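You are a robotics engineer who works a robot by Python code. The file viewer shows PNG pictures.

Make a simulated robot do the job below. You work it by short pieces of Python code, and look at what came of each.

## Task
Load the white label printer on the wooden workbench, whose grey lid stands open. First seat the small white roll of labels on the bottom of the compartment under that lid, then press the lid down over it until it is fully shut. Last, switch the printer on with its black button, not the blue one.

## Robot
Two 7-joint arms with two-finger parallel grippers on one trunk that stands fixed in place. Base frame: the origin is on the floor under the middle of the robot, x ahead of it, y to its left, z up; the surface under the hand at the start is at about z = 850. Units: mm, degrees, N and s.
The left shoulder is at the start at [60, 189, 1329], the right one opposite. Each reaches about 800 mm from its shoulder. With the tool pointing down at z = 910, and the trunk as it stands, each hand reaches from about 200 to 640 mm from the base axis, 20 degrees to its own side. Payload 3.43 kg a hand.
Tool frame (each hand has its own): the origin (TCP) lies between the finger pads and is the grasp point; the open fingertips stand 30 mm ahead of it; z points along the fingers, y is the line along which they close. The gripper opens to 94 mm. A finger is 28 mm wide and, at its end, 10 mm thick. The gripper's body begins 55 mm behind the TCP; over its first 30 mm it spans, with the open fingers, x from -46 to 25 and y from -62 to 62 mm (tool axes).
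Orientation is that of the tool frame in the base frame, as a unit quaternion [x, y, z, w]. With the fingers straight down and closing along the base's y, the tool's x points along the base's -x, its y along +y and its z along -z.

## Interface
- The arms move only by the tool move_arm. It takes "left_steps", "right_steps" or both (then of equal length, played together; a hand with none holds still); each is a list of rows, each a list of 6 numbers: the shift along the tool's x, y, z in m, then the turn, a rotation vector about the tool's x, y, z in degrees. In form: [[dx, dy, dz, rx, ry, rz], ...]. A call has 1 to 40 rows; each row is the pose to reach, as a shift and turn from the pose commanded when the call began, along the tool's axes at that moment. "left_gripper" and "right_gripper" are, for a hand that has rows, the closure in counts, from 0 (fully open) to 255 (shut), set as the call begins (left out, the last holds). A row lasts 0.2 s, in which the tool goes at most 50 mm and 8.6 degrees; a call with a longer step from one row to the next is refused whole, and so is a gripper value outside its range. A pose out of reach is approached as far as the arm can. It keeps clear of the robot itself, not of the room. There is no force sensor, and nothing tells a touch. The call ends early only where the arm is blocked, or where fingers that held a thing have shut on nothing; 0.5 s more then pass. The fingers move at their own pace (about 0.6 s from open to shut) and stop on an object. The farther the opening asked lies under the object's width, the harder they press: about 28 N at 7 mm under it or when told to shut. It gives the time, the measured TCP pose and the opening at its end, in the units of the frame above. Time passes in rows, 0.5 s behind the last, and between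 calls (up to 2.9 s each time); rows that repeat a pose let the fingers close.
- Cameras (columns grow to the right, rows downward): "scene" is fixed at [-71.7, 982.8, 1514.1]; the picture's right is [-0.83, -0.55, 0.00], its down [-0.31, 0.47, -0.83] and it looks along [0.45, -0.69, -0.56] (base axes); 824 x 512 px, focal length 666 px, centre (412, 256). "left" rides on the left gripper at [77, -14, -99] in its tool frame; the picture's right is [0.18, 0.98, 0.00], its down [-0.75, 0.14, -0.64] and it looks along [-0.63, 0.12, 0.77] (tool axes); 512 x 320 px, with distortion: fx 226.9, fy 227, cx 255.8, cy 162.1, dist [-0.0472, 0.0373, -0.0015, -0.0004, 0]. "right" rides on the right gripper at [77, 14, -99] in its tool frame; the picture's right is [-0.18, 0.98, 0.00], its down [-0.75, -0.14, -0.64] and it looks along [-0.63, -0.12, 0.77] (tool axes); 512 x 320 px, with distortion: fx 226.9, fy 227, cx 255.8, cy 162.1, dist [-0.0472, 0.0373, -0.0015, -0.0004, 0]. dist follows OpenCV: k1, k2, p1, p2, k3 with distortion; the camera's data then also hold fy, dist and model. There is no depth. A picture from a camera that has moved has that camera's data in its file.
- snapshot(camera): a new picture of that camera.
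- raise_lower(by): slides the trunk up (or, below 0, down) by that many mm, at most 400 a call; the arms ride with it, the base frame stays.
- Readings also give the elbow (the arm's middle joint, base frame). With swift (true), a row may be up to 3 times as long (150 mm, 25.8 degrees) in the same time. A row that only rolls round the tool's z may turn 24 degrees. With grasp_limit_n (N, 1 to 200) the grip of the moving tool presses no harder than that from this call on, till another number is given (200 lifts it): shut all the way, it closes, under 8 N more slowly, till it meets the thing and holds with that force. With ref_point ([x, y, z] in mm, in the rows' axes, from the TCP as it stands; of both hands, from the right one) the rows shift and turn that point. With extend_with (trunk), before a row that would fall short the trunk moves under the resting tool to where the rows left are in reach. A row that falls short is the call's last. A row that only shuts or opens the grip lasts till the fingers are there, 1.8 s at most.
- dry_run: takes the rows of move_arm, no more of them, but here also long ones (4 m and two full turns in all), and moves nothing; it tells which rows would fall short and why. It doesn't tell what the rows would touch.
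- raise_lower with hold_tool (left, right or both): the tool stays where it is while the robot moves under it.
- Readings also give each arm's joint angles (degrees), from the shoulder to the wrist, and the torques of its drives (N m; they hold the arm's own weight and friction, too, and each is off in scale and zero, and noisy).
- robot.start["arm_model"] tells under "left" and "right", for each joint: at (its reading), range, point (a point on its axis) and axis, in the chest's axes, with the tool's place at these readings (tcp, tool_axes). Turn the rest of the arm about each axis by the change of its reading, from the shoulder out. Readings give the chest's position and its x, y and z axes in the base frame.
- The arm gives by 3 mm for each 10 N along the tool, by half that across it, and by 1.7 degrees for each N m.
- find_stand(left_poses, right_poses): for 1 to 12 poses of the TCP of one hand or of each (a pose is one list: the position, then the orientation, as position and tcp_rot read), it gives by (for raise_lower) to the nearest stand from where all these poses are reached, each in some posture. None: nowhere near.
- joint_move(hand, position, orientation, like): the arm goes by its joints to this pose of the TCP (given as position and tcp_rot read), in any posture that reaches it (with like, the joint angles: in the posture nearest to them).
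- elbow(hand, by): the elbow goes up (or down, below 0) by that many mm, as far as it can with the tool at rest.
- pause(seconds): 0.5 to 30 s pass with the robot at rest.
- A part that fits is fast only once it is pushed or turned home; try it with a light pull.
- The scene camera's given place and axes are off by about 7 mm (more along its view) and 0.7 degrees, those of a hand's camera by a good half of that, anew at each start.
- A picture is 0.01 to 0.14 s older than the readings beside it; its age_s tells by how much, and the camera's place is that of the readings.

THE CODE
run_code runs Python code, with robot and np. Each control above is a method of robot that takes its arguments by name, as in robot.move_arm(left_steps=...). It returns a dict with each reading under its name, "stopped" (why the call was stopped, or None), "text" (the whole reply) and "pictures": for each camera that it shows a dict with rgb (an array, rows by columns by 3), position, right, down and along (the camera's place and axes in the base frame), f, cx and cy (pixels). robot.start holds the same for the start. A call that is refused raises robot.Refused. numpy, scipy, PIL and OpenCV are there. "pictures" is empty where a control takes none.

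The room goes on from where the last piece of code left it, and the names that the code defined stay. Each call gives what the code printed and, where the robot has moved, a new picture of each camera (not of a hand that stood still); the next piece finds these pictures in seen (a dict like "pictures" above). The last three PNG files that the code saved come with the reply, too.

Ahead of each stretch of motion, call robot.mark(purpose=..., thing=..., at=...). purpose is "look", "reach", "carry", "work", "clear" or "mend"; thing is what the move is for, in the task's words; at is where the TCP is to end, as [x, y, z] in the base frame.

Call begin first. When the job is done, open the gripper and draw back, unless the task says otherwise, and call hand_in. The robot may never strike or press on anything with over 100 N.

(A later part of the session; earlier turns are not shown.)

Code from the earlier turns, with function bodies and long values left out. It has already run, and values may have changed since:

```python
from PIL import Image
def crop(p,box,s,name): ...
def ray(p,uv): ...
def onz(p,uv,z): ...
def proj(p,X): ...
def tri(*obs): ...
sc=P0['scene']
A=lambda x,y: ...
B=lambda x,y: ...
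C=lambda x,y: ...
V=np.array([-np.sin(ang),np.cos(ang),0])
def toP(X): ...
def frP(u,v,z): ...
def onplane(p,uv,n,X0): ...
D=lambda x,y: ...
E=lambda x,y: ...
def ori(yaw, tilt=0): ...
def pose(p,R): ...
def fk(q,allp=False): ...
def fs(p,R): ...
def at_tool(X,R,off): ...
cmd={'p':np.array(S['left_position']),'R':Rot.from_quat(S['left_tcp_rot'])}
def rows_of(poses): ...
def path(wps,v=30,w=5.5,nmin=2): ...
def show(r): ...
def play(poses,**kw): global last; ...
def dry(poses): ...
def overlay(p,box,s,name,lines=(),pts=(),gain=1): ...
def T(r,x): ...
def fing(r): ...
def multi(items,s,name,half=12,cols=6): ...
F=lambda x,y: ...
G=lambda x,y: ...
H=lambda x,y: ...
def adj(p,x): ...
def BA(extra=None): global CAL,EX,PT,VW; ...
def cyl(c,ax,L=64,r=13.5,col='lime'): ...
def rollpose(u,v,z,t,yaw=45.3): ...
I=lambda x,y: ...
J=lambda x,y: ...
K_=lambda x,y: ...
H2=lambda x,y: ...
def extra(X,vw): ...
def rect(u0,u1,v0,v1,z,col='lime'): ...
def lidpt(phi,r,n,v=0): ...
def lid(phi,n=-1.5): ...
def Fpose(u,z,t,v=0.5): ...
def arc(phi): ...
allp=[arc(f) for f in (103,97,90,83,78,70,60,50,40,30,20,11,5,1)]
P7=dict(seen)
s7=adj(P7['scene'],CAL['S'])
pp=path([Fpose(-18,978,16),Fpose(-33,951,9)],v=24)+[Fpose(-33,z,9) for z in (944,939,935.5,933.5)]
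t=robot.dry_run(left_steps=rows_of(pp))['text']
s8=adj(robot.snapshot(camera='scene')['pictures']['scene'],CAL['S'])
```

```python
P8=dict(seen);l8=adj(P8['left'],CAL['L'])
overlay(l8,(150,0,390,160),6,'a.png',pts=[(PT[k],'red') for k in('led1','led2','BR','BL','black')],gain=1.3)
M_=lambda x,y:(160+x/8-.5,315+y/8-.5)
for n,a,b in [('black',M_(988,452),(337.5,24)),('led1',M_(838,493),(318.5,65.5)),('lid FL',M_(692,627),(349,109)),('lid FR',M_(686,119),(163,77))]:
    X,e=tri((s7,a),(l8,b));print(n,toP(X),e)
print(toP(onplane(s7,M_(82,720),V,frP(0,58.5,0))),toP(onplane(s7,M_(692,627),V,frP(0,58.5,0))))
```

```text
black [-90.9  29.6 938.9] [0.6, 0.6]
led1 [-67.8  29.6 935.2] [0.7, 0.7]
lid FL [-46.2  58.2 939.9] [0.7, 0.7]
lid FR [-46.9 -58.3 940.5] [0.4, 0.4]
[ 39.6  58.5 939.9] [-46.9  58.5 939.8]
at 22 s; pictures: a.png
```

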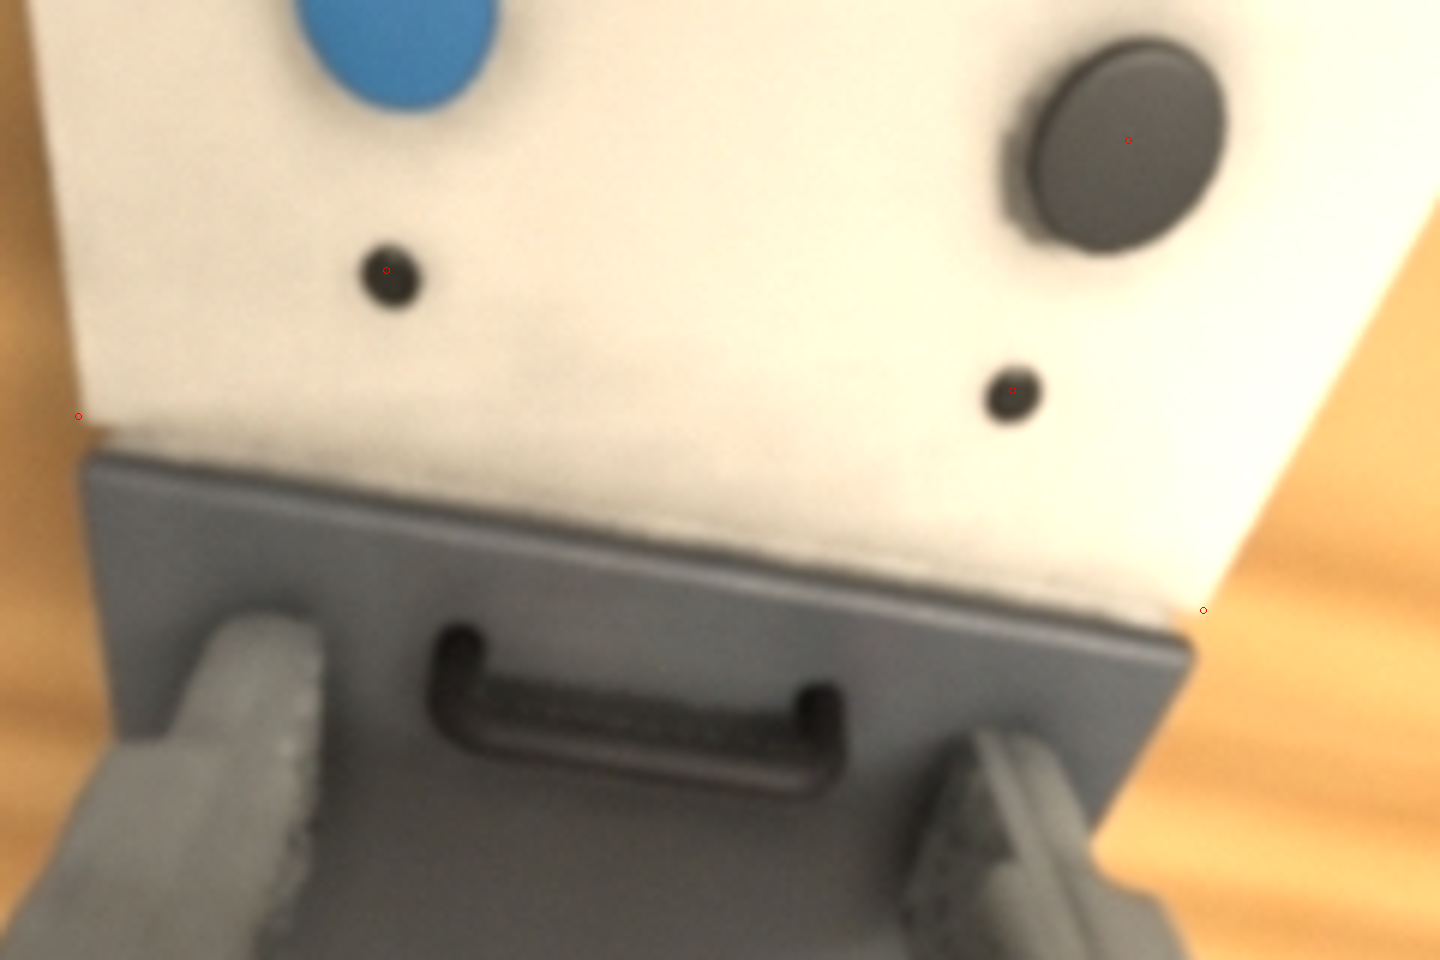

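```python
tb=6
p1=path([Fpose(-37,958,9,2),Fpose(-66,970,8,12)],v=20)
sv=dict(cmd);cmd['p'],cmd['R']=p1[-1]
p2=path([Fpose(-90,961,tb,26),Fpose(-95.5,947,tb,29.5)],v=16)+[Fpose(-95.5,z,tb,29.5) for z in (941,936,932)]
cmd.update(sv)
t=robot.dry_run(left_steps=rows_of(p1+p2))['text'];print(t,len(p1),len(p2))
if 'every row' in t:
    robot.mark(purpose='reach',thing='black button',at=[float(x) for x in p2[-3][0]])
    r=play(p1)
    if not r['stopped']:
        robot.mark(purpose='work',thing='black button',at=[float(x) for x in p2[-1][0]])
        r=play(p2,left_gripper=255)
        print('tip',toP(T(last,[14,0,30])))
        overlay(adj(robot.snapshot(camera='scene')['pictures']['scene'],CAL['S']),(160,315,330,460),8,'a.png',gain=1.3)
```

```text
every row is in reach 4 7
t 23.5 stopped None pos [423.9, 581.4, 1002.3] P [ -56.9   11.5 1002.3] err [-0.1 -0.7  0.6] roterr [-0.2  0.1 -0. ] w 71.2
 q [47.2, 41.5, 11.9, 66.8, 0.1, 51.6, -2.3] tau [0.22, -22.81, -14.2, -4.69, -0.02, -0.05, 0.0] chest [1.8, 2.0, 1128.7]
t 25.3 stopped None pos [389.8, 573.7, 965.6] P [-86.3  30.4 965.6] err [-1.8 -0.5  2.3] roterr [ 0.   0.2 -0.1] w 15.4
 q [49.5, 39.3, 16.3, 72.9, 0.6, 45.7, -5.0] tau [0.3, -19.11, -11.83, -3.8, 0.09, -0.24, -0.02] chest [1.4, 1.6, 1128.8]
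tip [-97.2  30.4 934.3]
at 25 s; pictures: scene, left, a.png
```

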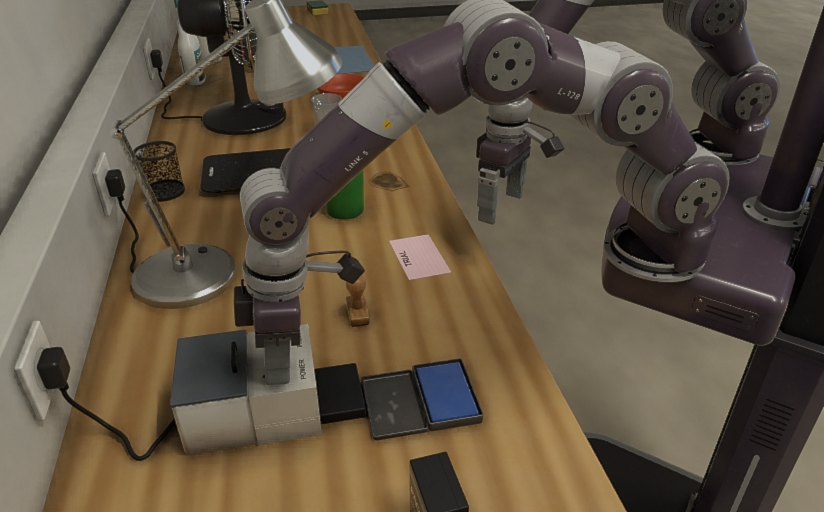

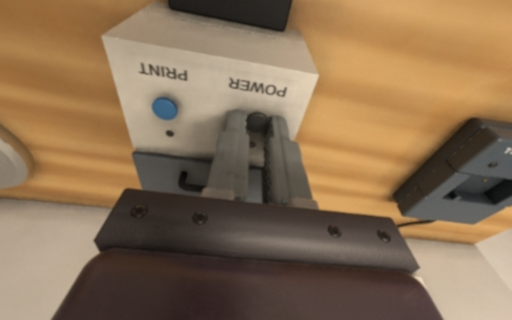

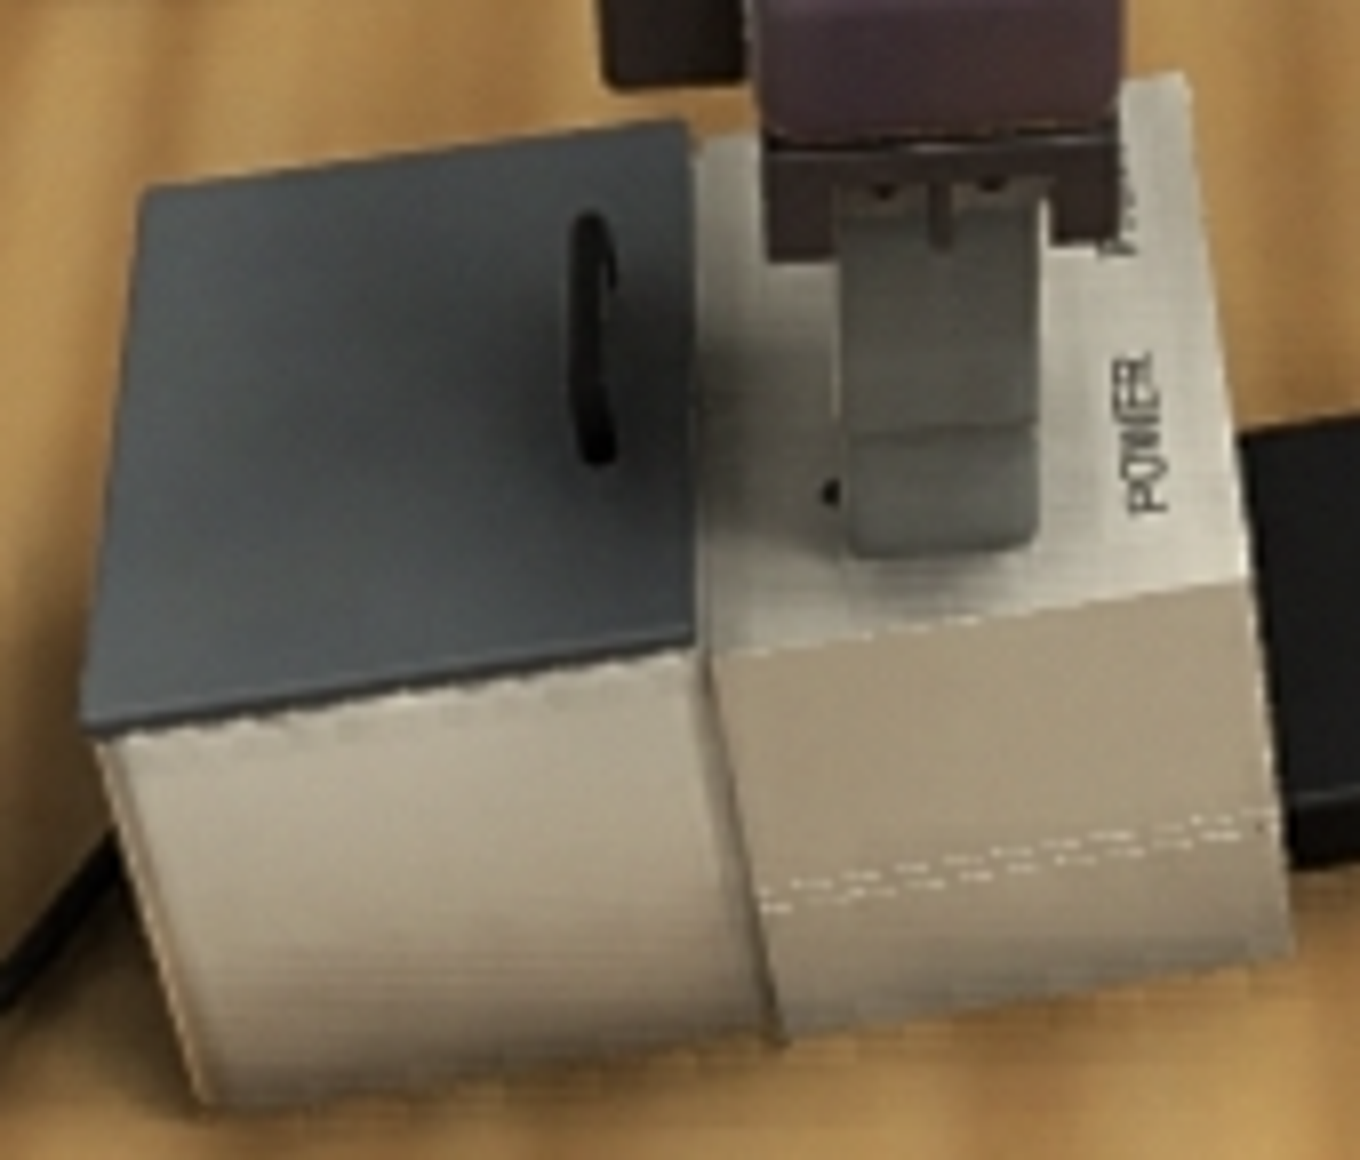

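```python
P9=dict(seen);l9=adj(P9['left'],CAL['L'])
overlay(l9,(140,70,320,190),8,'a.png',pts=[(frP(-91,29.6,939.5),'red'),(frP(-91,-30.6,939.5),'red')],gain=1.5)
r=robot.snapshot(camera='left');print(r['text'])
```

```text
taken
at 25 s; pictures: a.png
```

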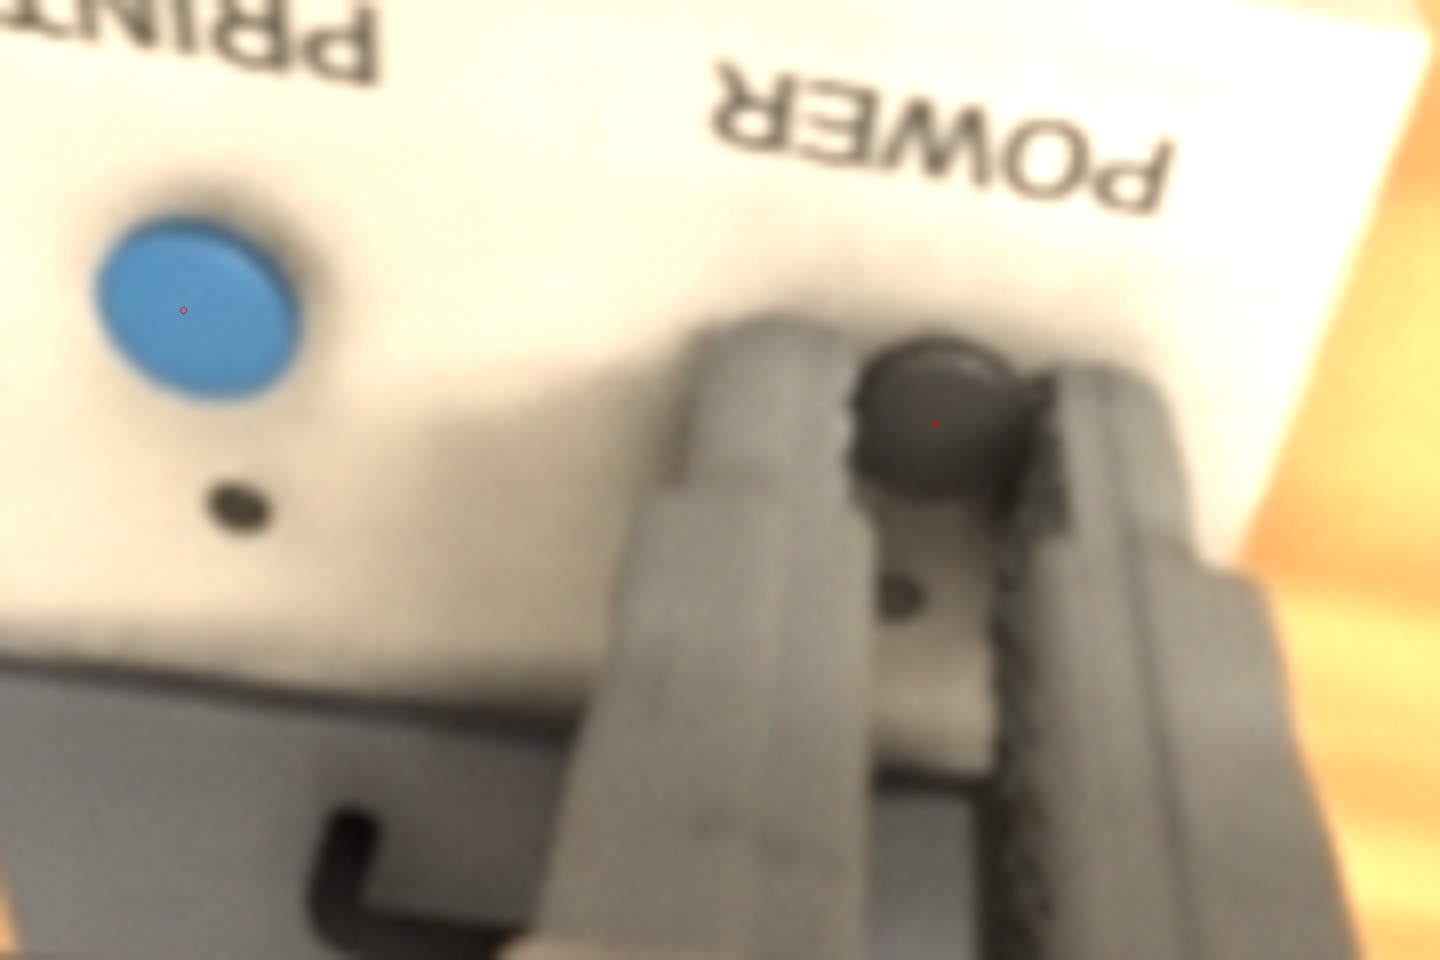

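```python
hv=Fpose(-95.5,946,tb,29.8)
robot.mark(purpose='mend',thing='black button',at=[float(x) for x in hv[0]])
r=play([Fpose(-95.5,z,tb,29.8) for z in (933,933.5,940,946)],left_gripper=190,grasp_limit_n=200)
r=play([hv],left_gripper=255)
if r['left_width']<3:
    pp=[Fpose(-95.5,z,tb,29.8) for z in (941,936,932)]
    robot.mark(purpose='work',thing='black button',at=[float(x) for x in pp[-1][0]])
    r=play(pp)
print('tip',toP(T(last,[14,0,30])))
overlay(adj(robot.snapshot(camera='scene')['pictures']['scene'],CAL['S']),(160,315,330,460),8,'a.png',gain=1.3)
```

```text
t 26.5 stopped None pos [390.5, 575.0, 977.6] P [-84.9  30.8 977.6] err [-0.9  0.6  0.3] roterr [ 0.2 -0.1  0. ] w 24.4
 q [49.6, 37.9, 15.9, 73.4, 0.8, 46.5, -5.2] tau [-0.03, -21.95, -13.98, -4.51, -0.01, 0.0, 0.02] chest [1.7, 2.0, 1128.7]
t 27.2 stopped None pos [390.8, 574.7, 977.8] P [-84.9  30.4 977.8] err [-0.6  0.3  0.5] roterr [ 0.2 -0.1  0. ] w 0.0
 q [49.6, 37.9, 15.9, 73.3, 0.8, 46.7, -5.2] tau [0.17, -22.11, -13.86, -4.44, -0.01, -0.04, 0.01] chest [1.8, 2.1, 1128.7]
t 28.1 stopped None pos [390.7, 573.9, 970.1] P [-85.5  29.9 970.1] err [-0.7 -0.5  6.8] roterr [ 0.2 -0.1 -0. ] w 0.0
 q [49.6, 38.9, 16.3, 72.9, 0.8, 45.7, -5.2] tau [0.21, -15.29, -9.4, -2.73, -0.02, -0.24, 0.0] chest [0.3, 0.8, 1128.2]
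tip [-96.3  29.8 938.8]
at 28 s; pictures: scene, left, a.png
```

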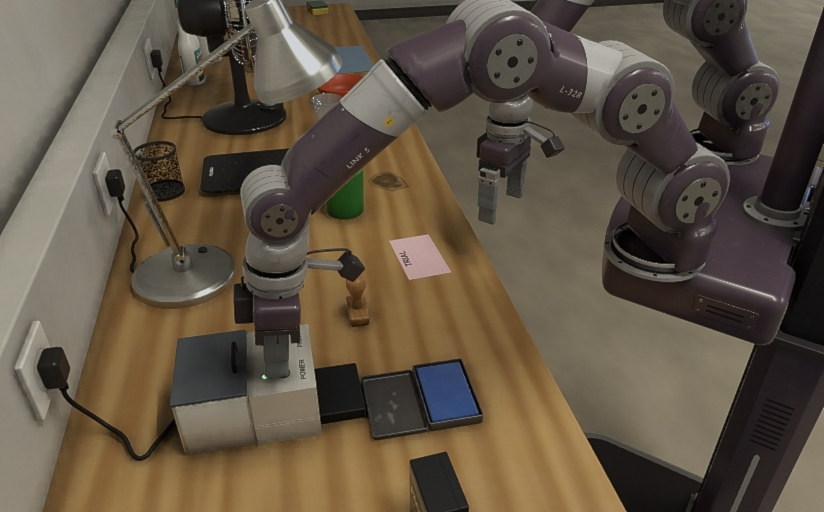

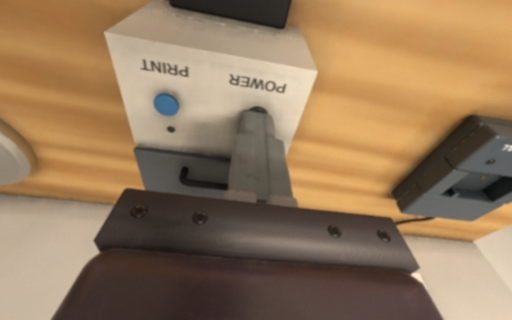

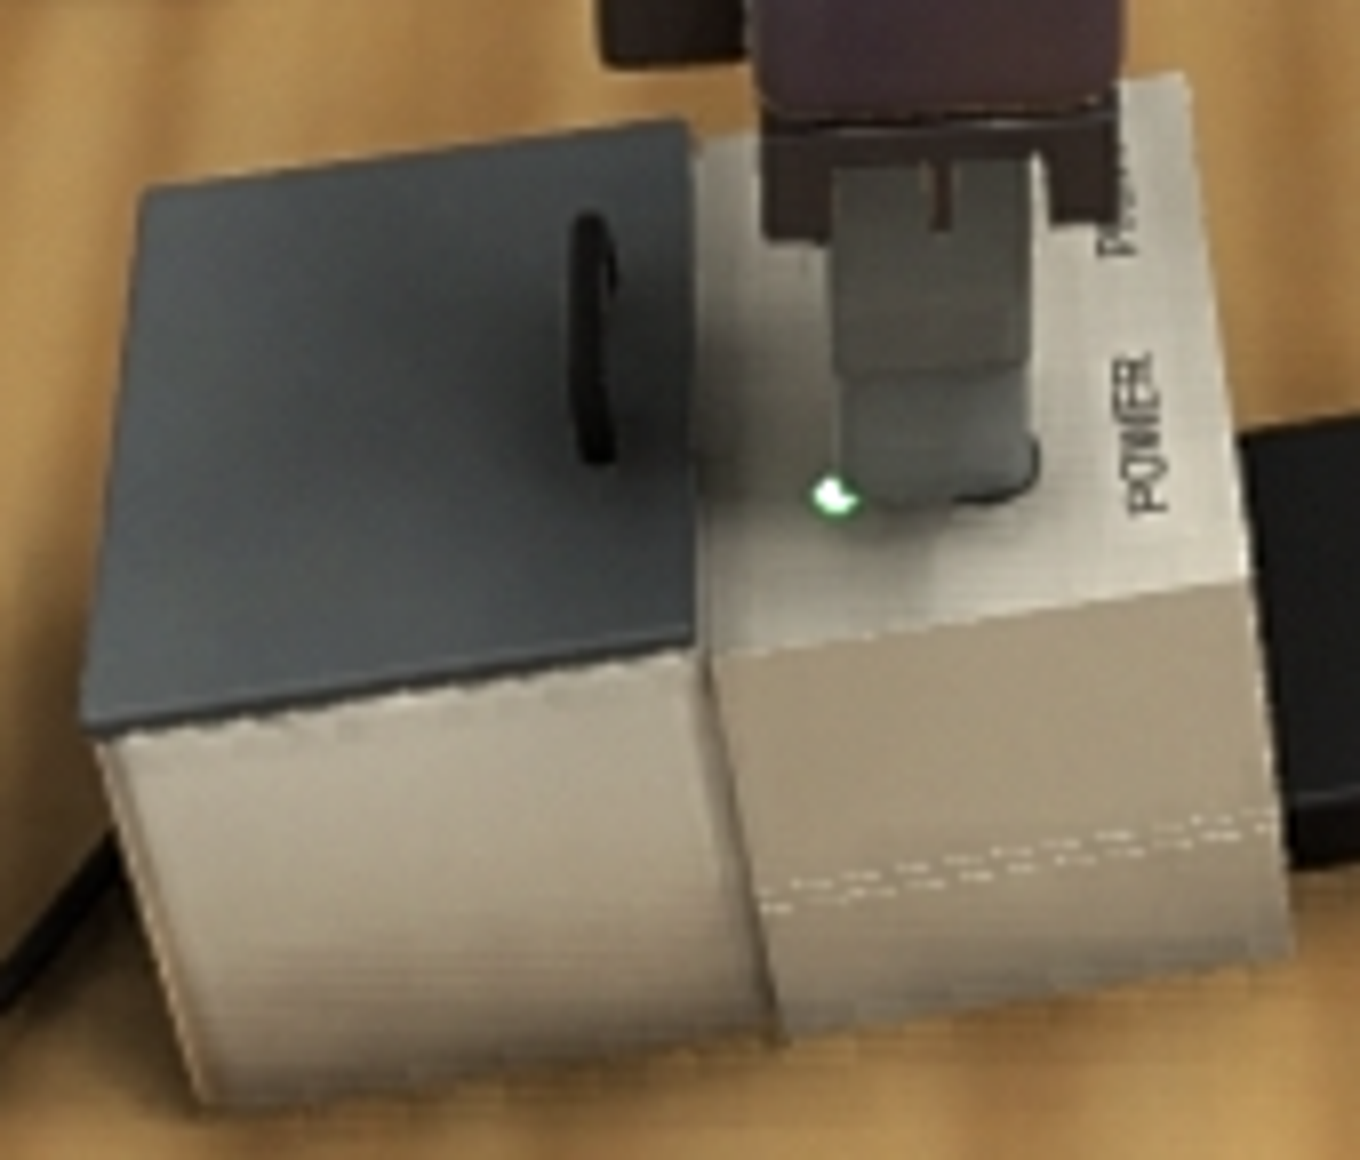

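```python
end=Fpose(-190,1050,10,35)
robot.mark(purpose='clear',thing='black button',at=[float(x) for x in end[0]])
r=play([Fpose(-95.5,943,tb,29.8),Fpose(-98,962,tb,30)])
pp=path([end],v=34);t=robot.dry_run(left_steps=rows_of(pp))['text'];print(t)
if 'every row' in t: r=play(pp,left_gripper=0)
sf=robot.snapshot(camera='scene')['pictures']['scene']
crop(sf,(160,315,330,460),7,'a.png')
Image.fromarray(np.clip(np.abs(sf['rgb'].astype(int)-sc['rgb'].astype(int))*3,0,255).astype(np.uint8)).save('b.png')
```

```text
t 29.0 stopped None pos [388.3, 571.0, 994.7] P [-89.3  29.5 994.7] err [-1.2 -1.8  1.4] roterr [ 0.2 -0.1 -0. ] w 0.0
 q [49.6, 36.3, 15.3, 73.8, 0.8, 48.4, -5.1] tau [0.0, -21.81, -14.05, -4.5, -0.01, -0.02, 0.03] chest [1.1, 1.4, 1128.3]
every row is in reach
t 30.5 stopped None pos [319.3, 508.3, 1082.4] P [-182.4   34.5 1082.4] err [-0.3 -1.   0.4] roterr [-0.1 -0.1  0.1] w 93.4
 q [51.4, 9.3, 18.4, 96.7, 1.4, 45.4, -7.4] tau [0.11, -14.3, -12.05, -4.66, -0.02, -0.1, 0.05] chest [0.9, 1.4, 1128.4]
at 30 s; pictures: scene, left, a.png, b.png
```

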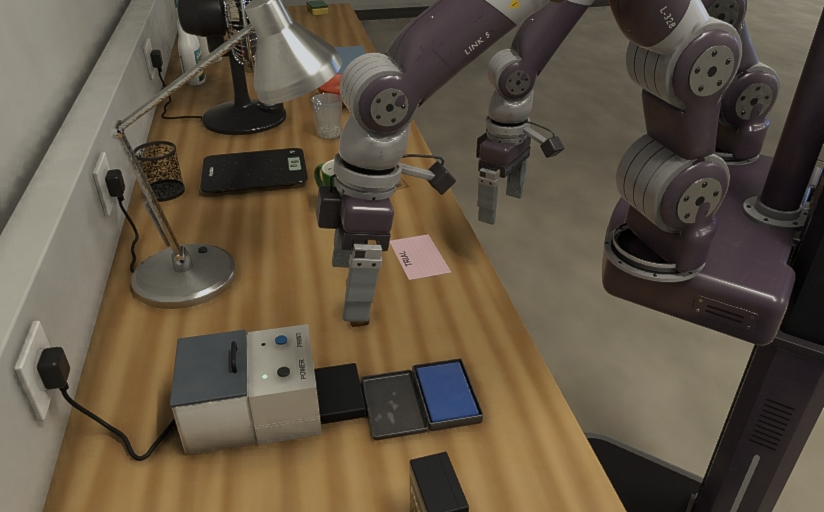

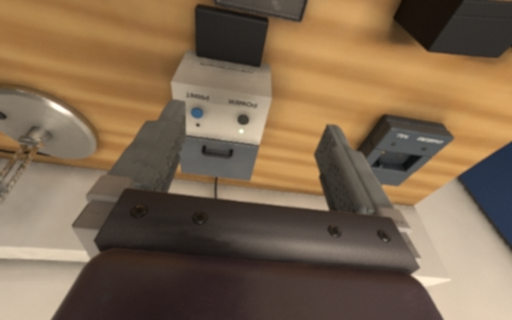

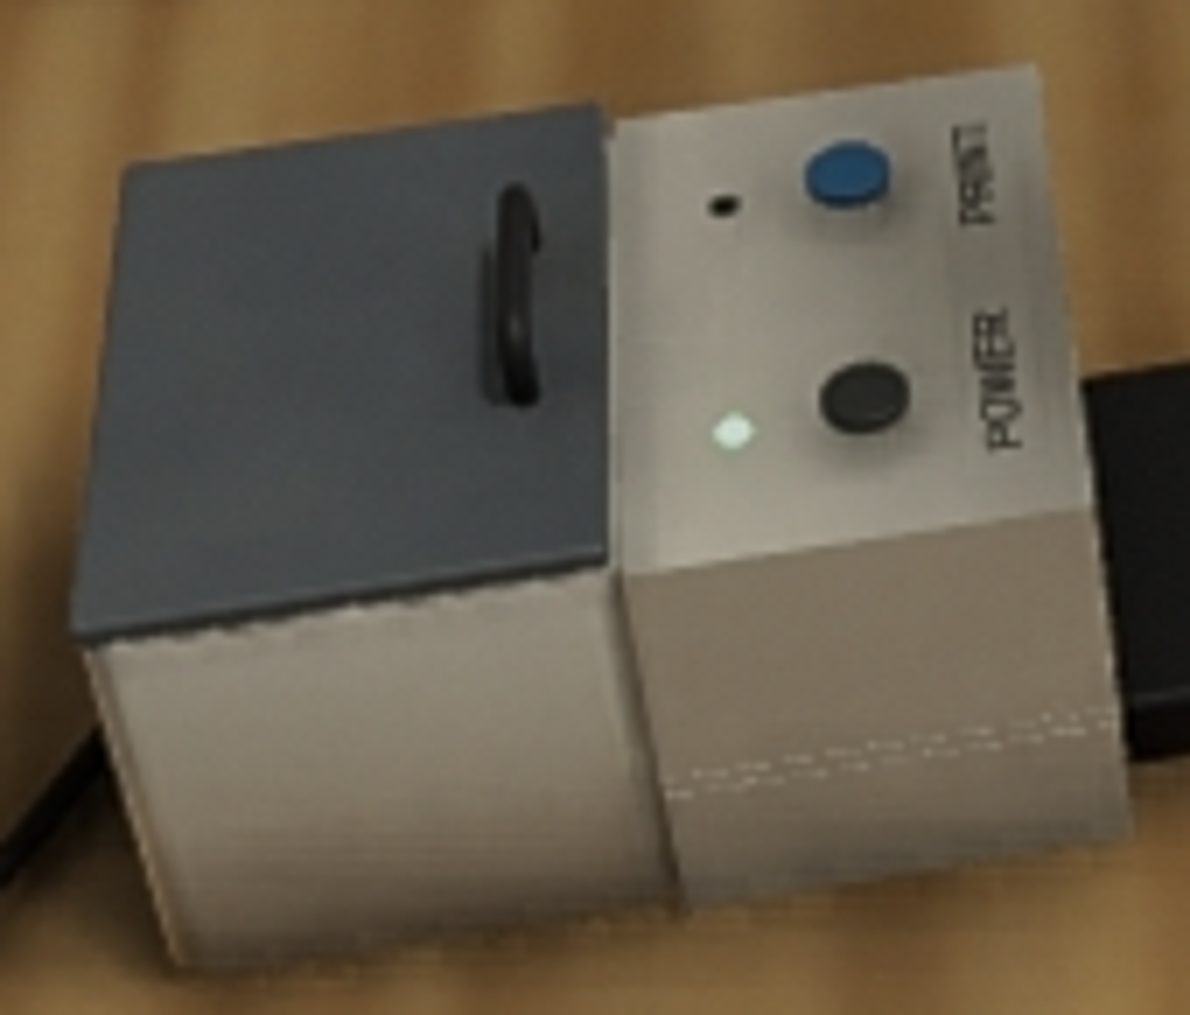

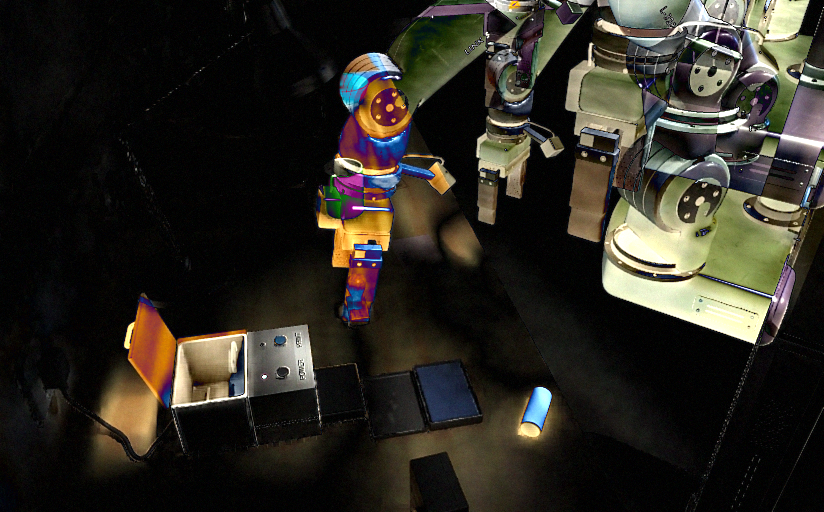

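Request:
hand_in()

```text
Handed in.
```

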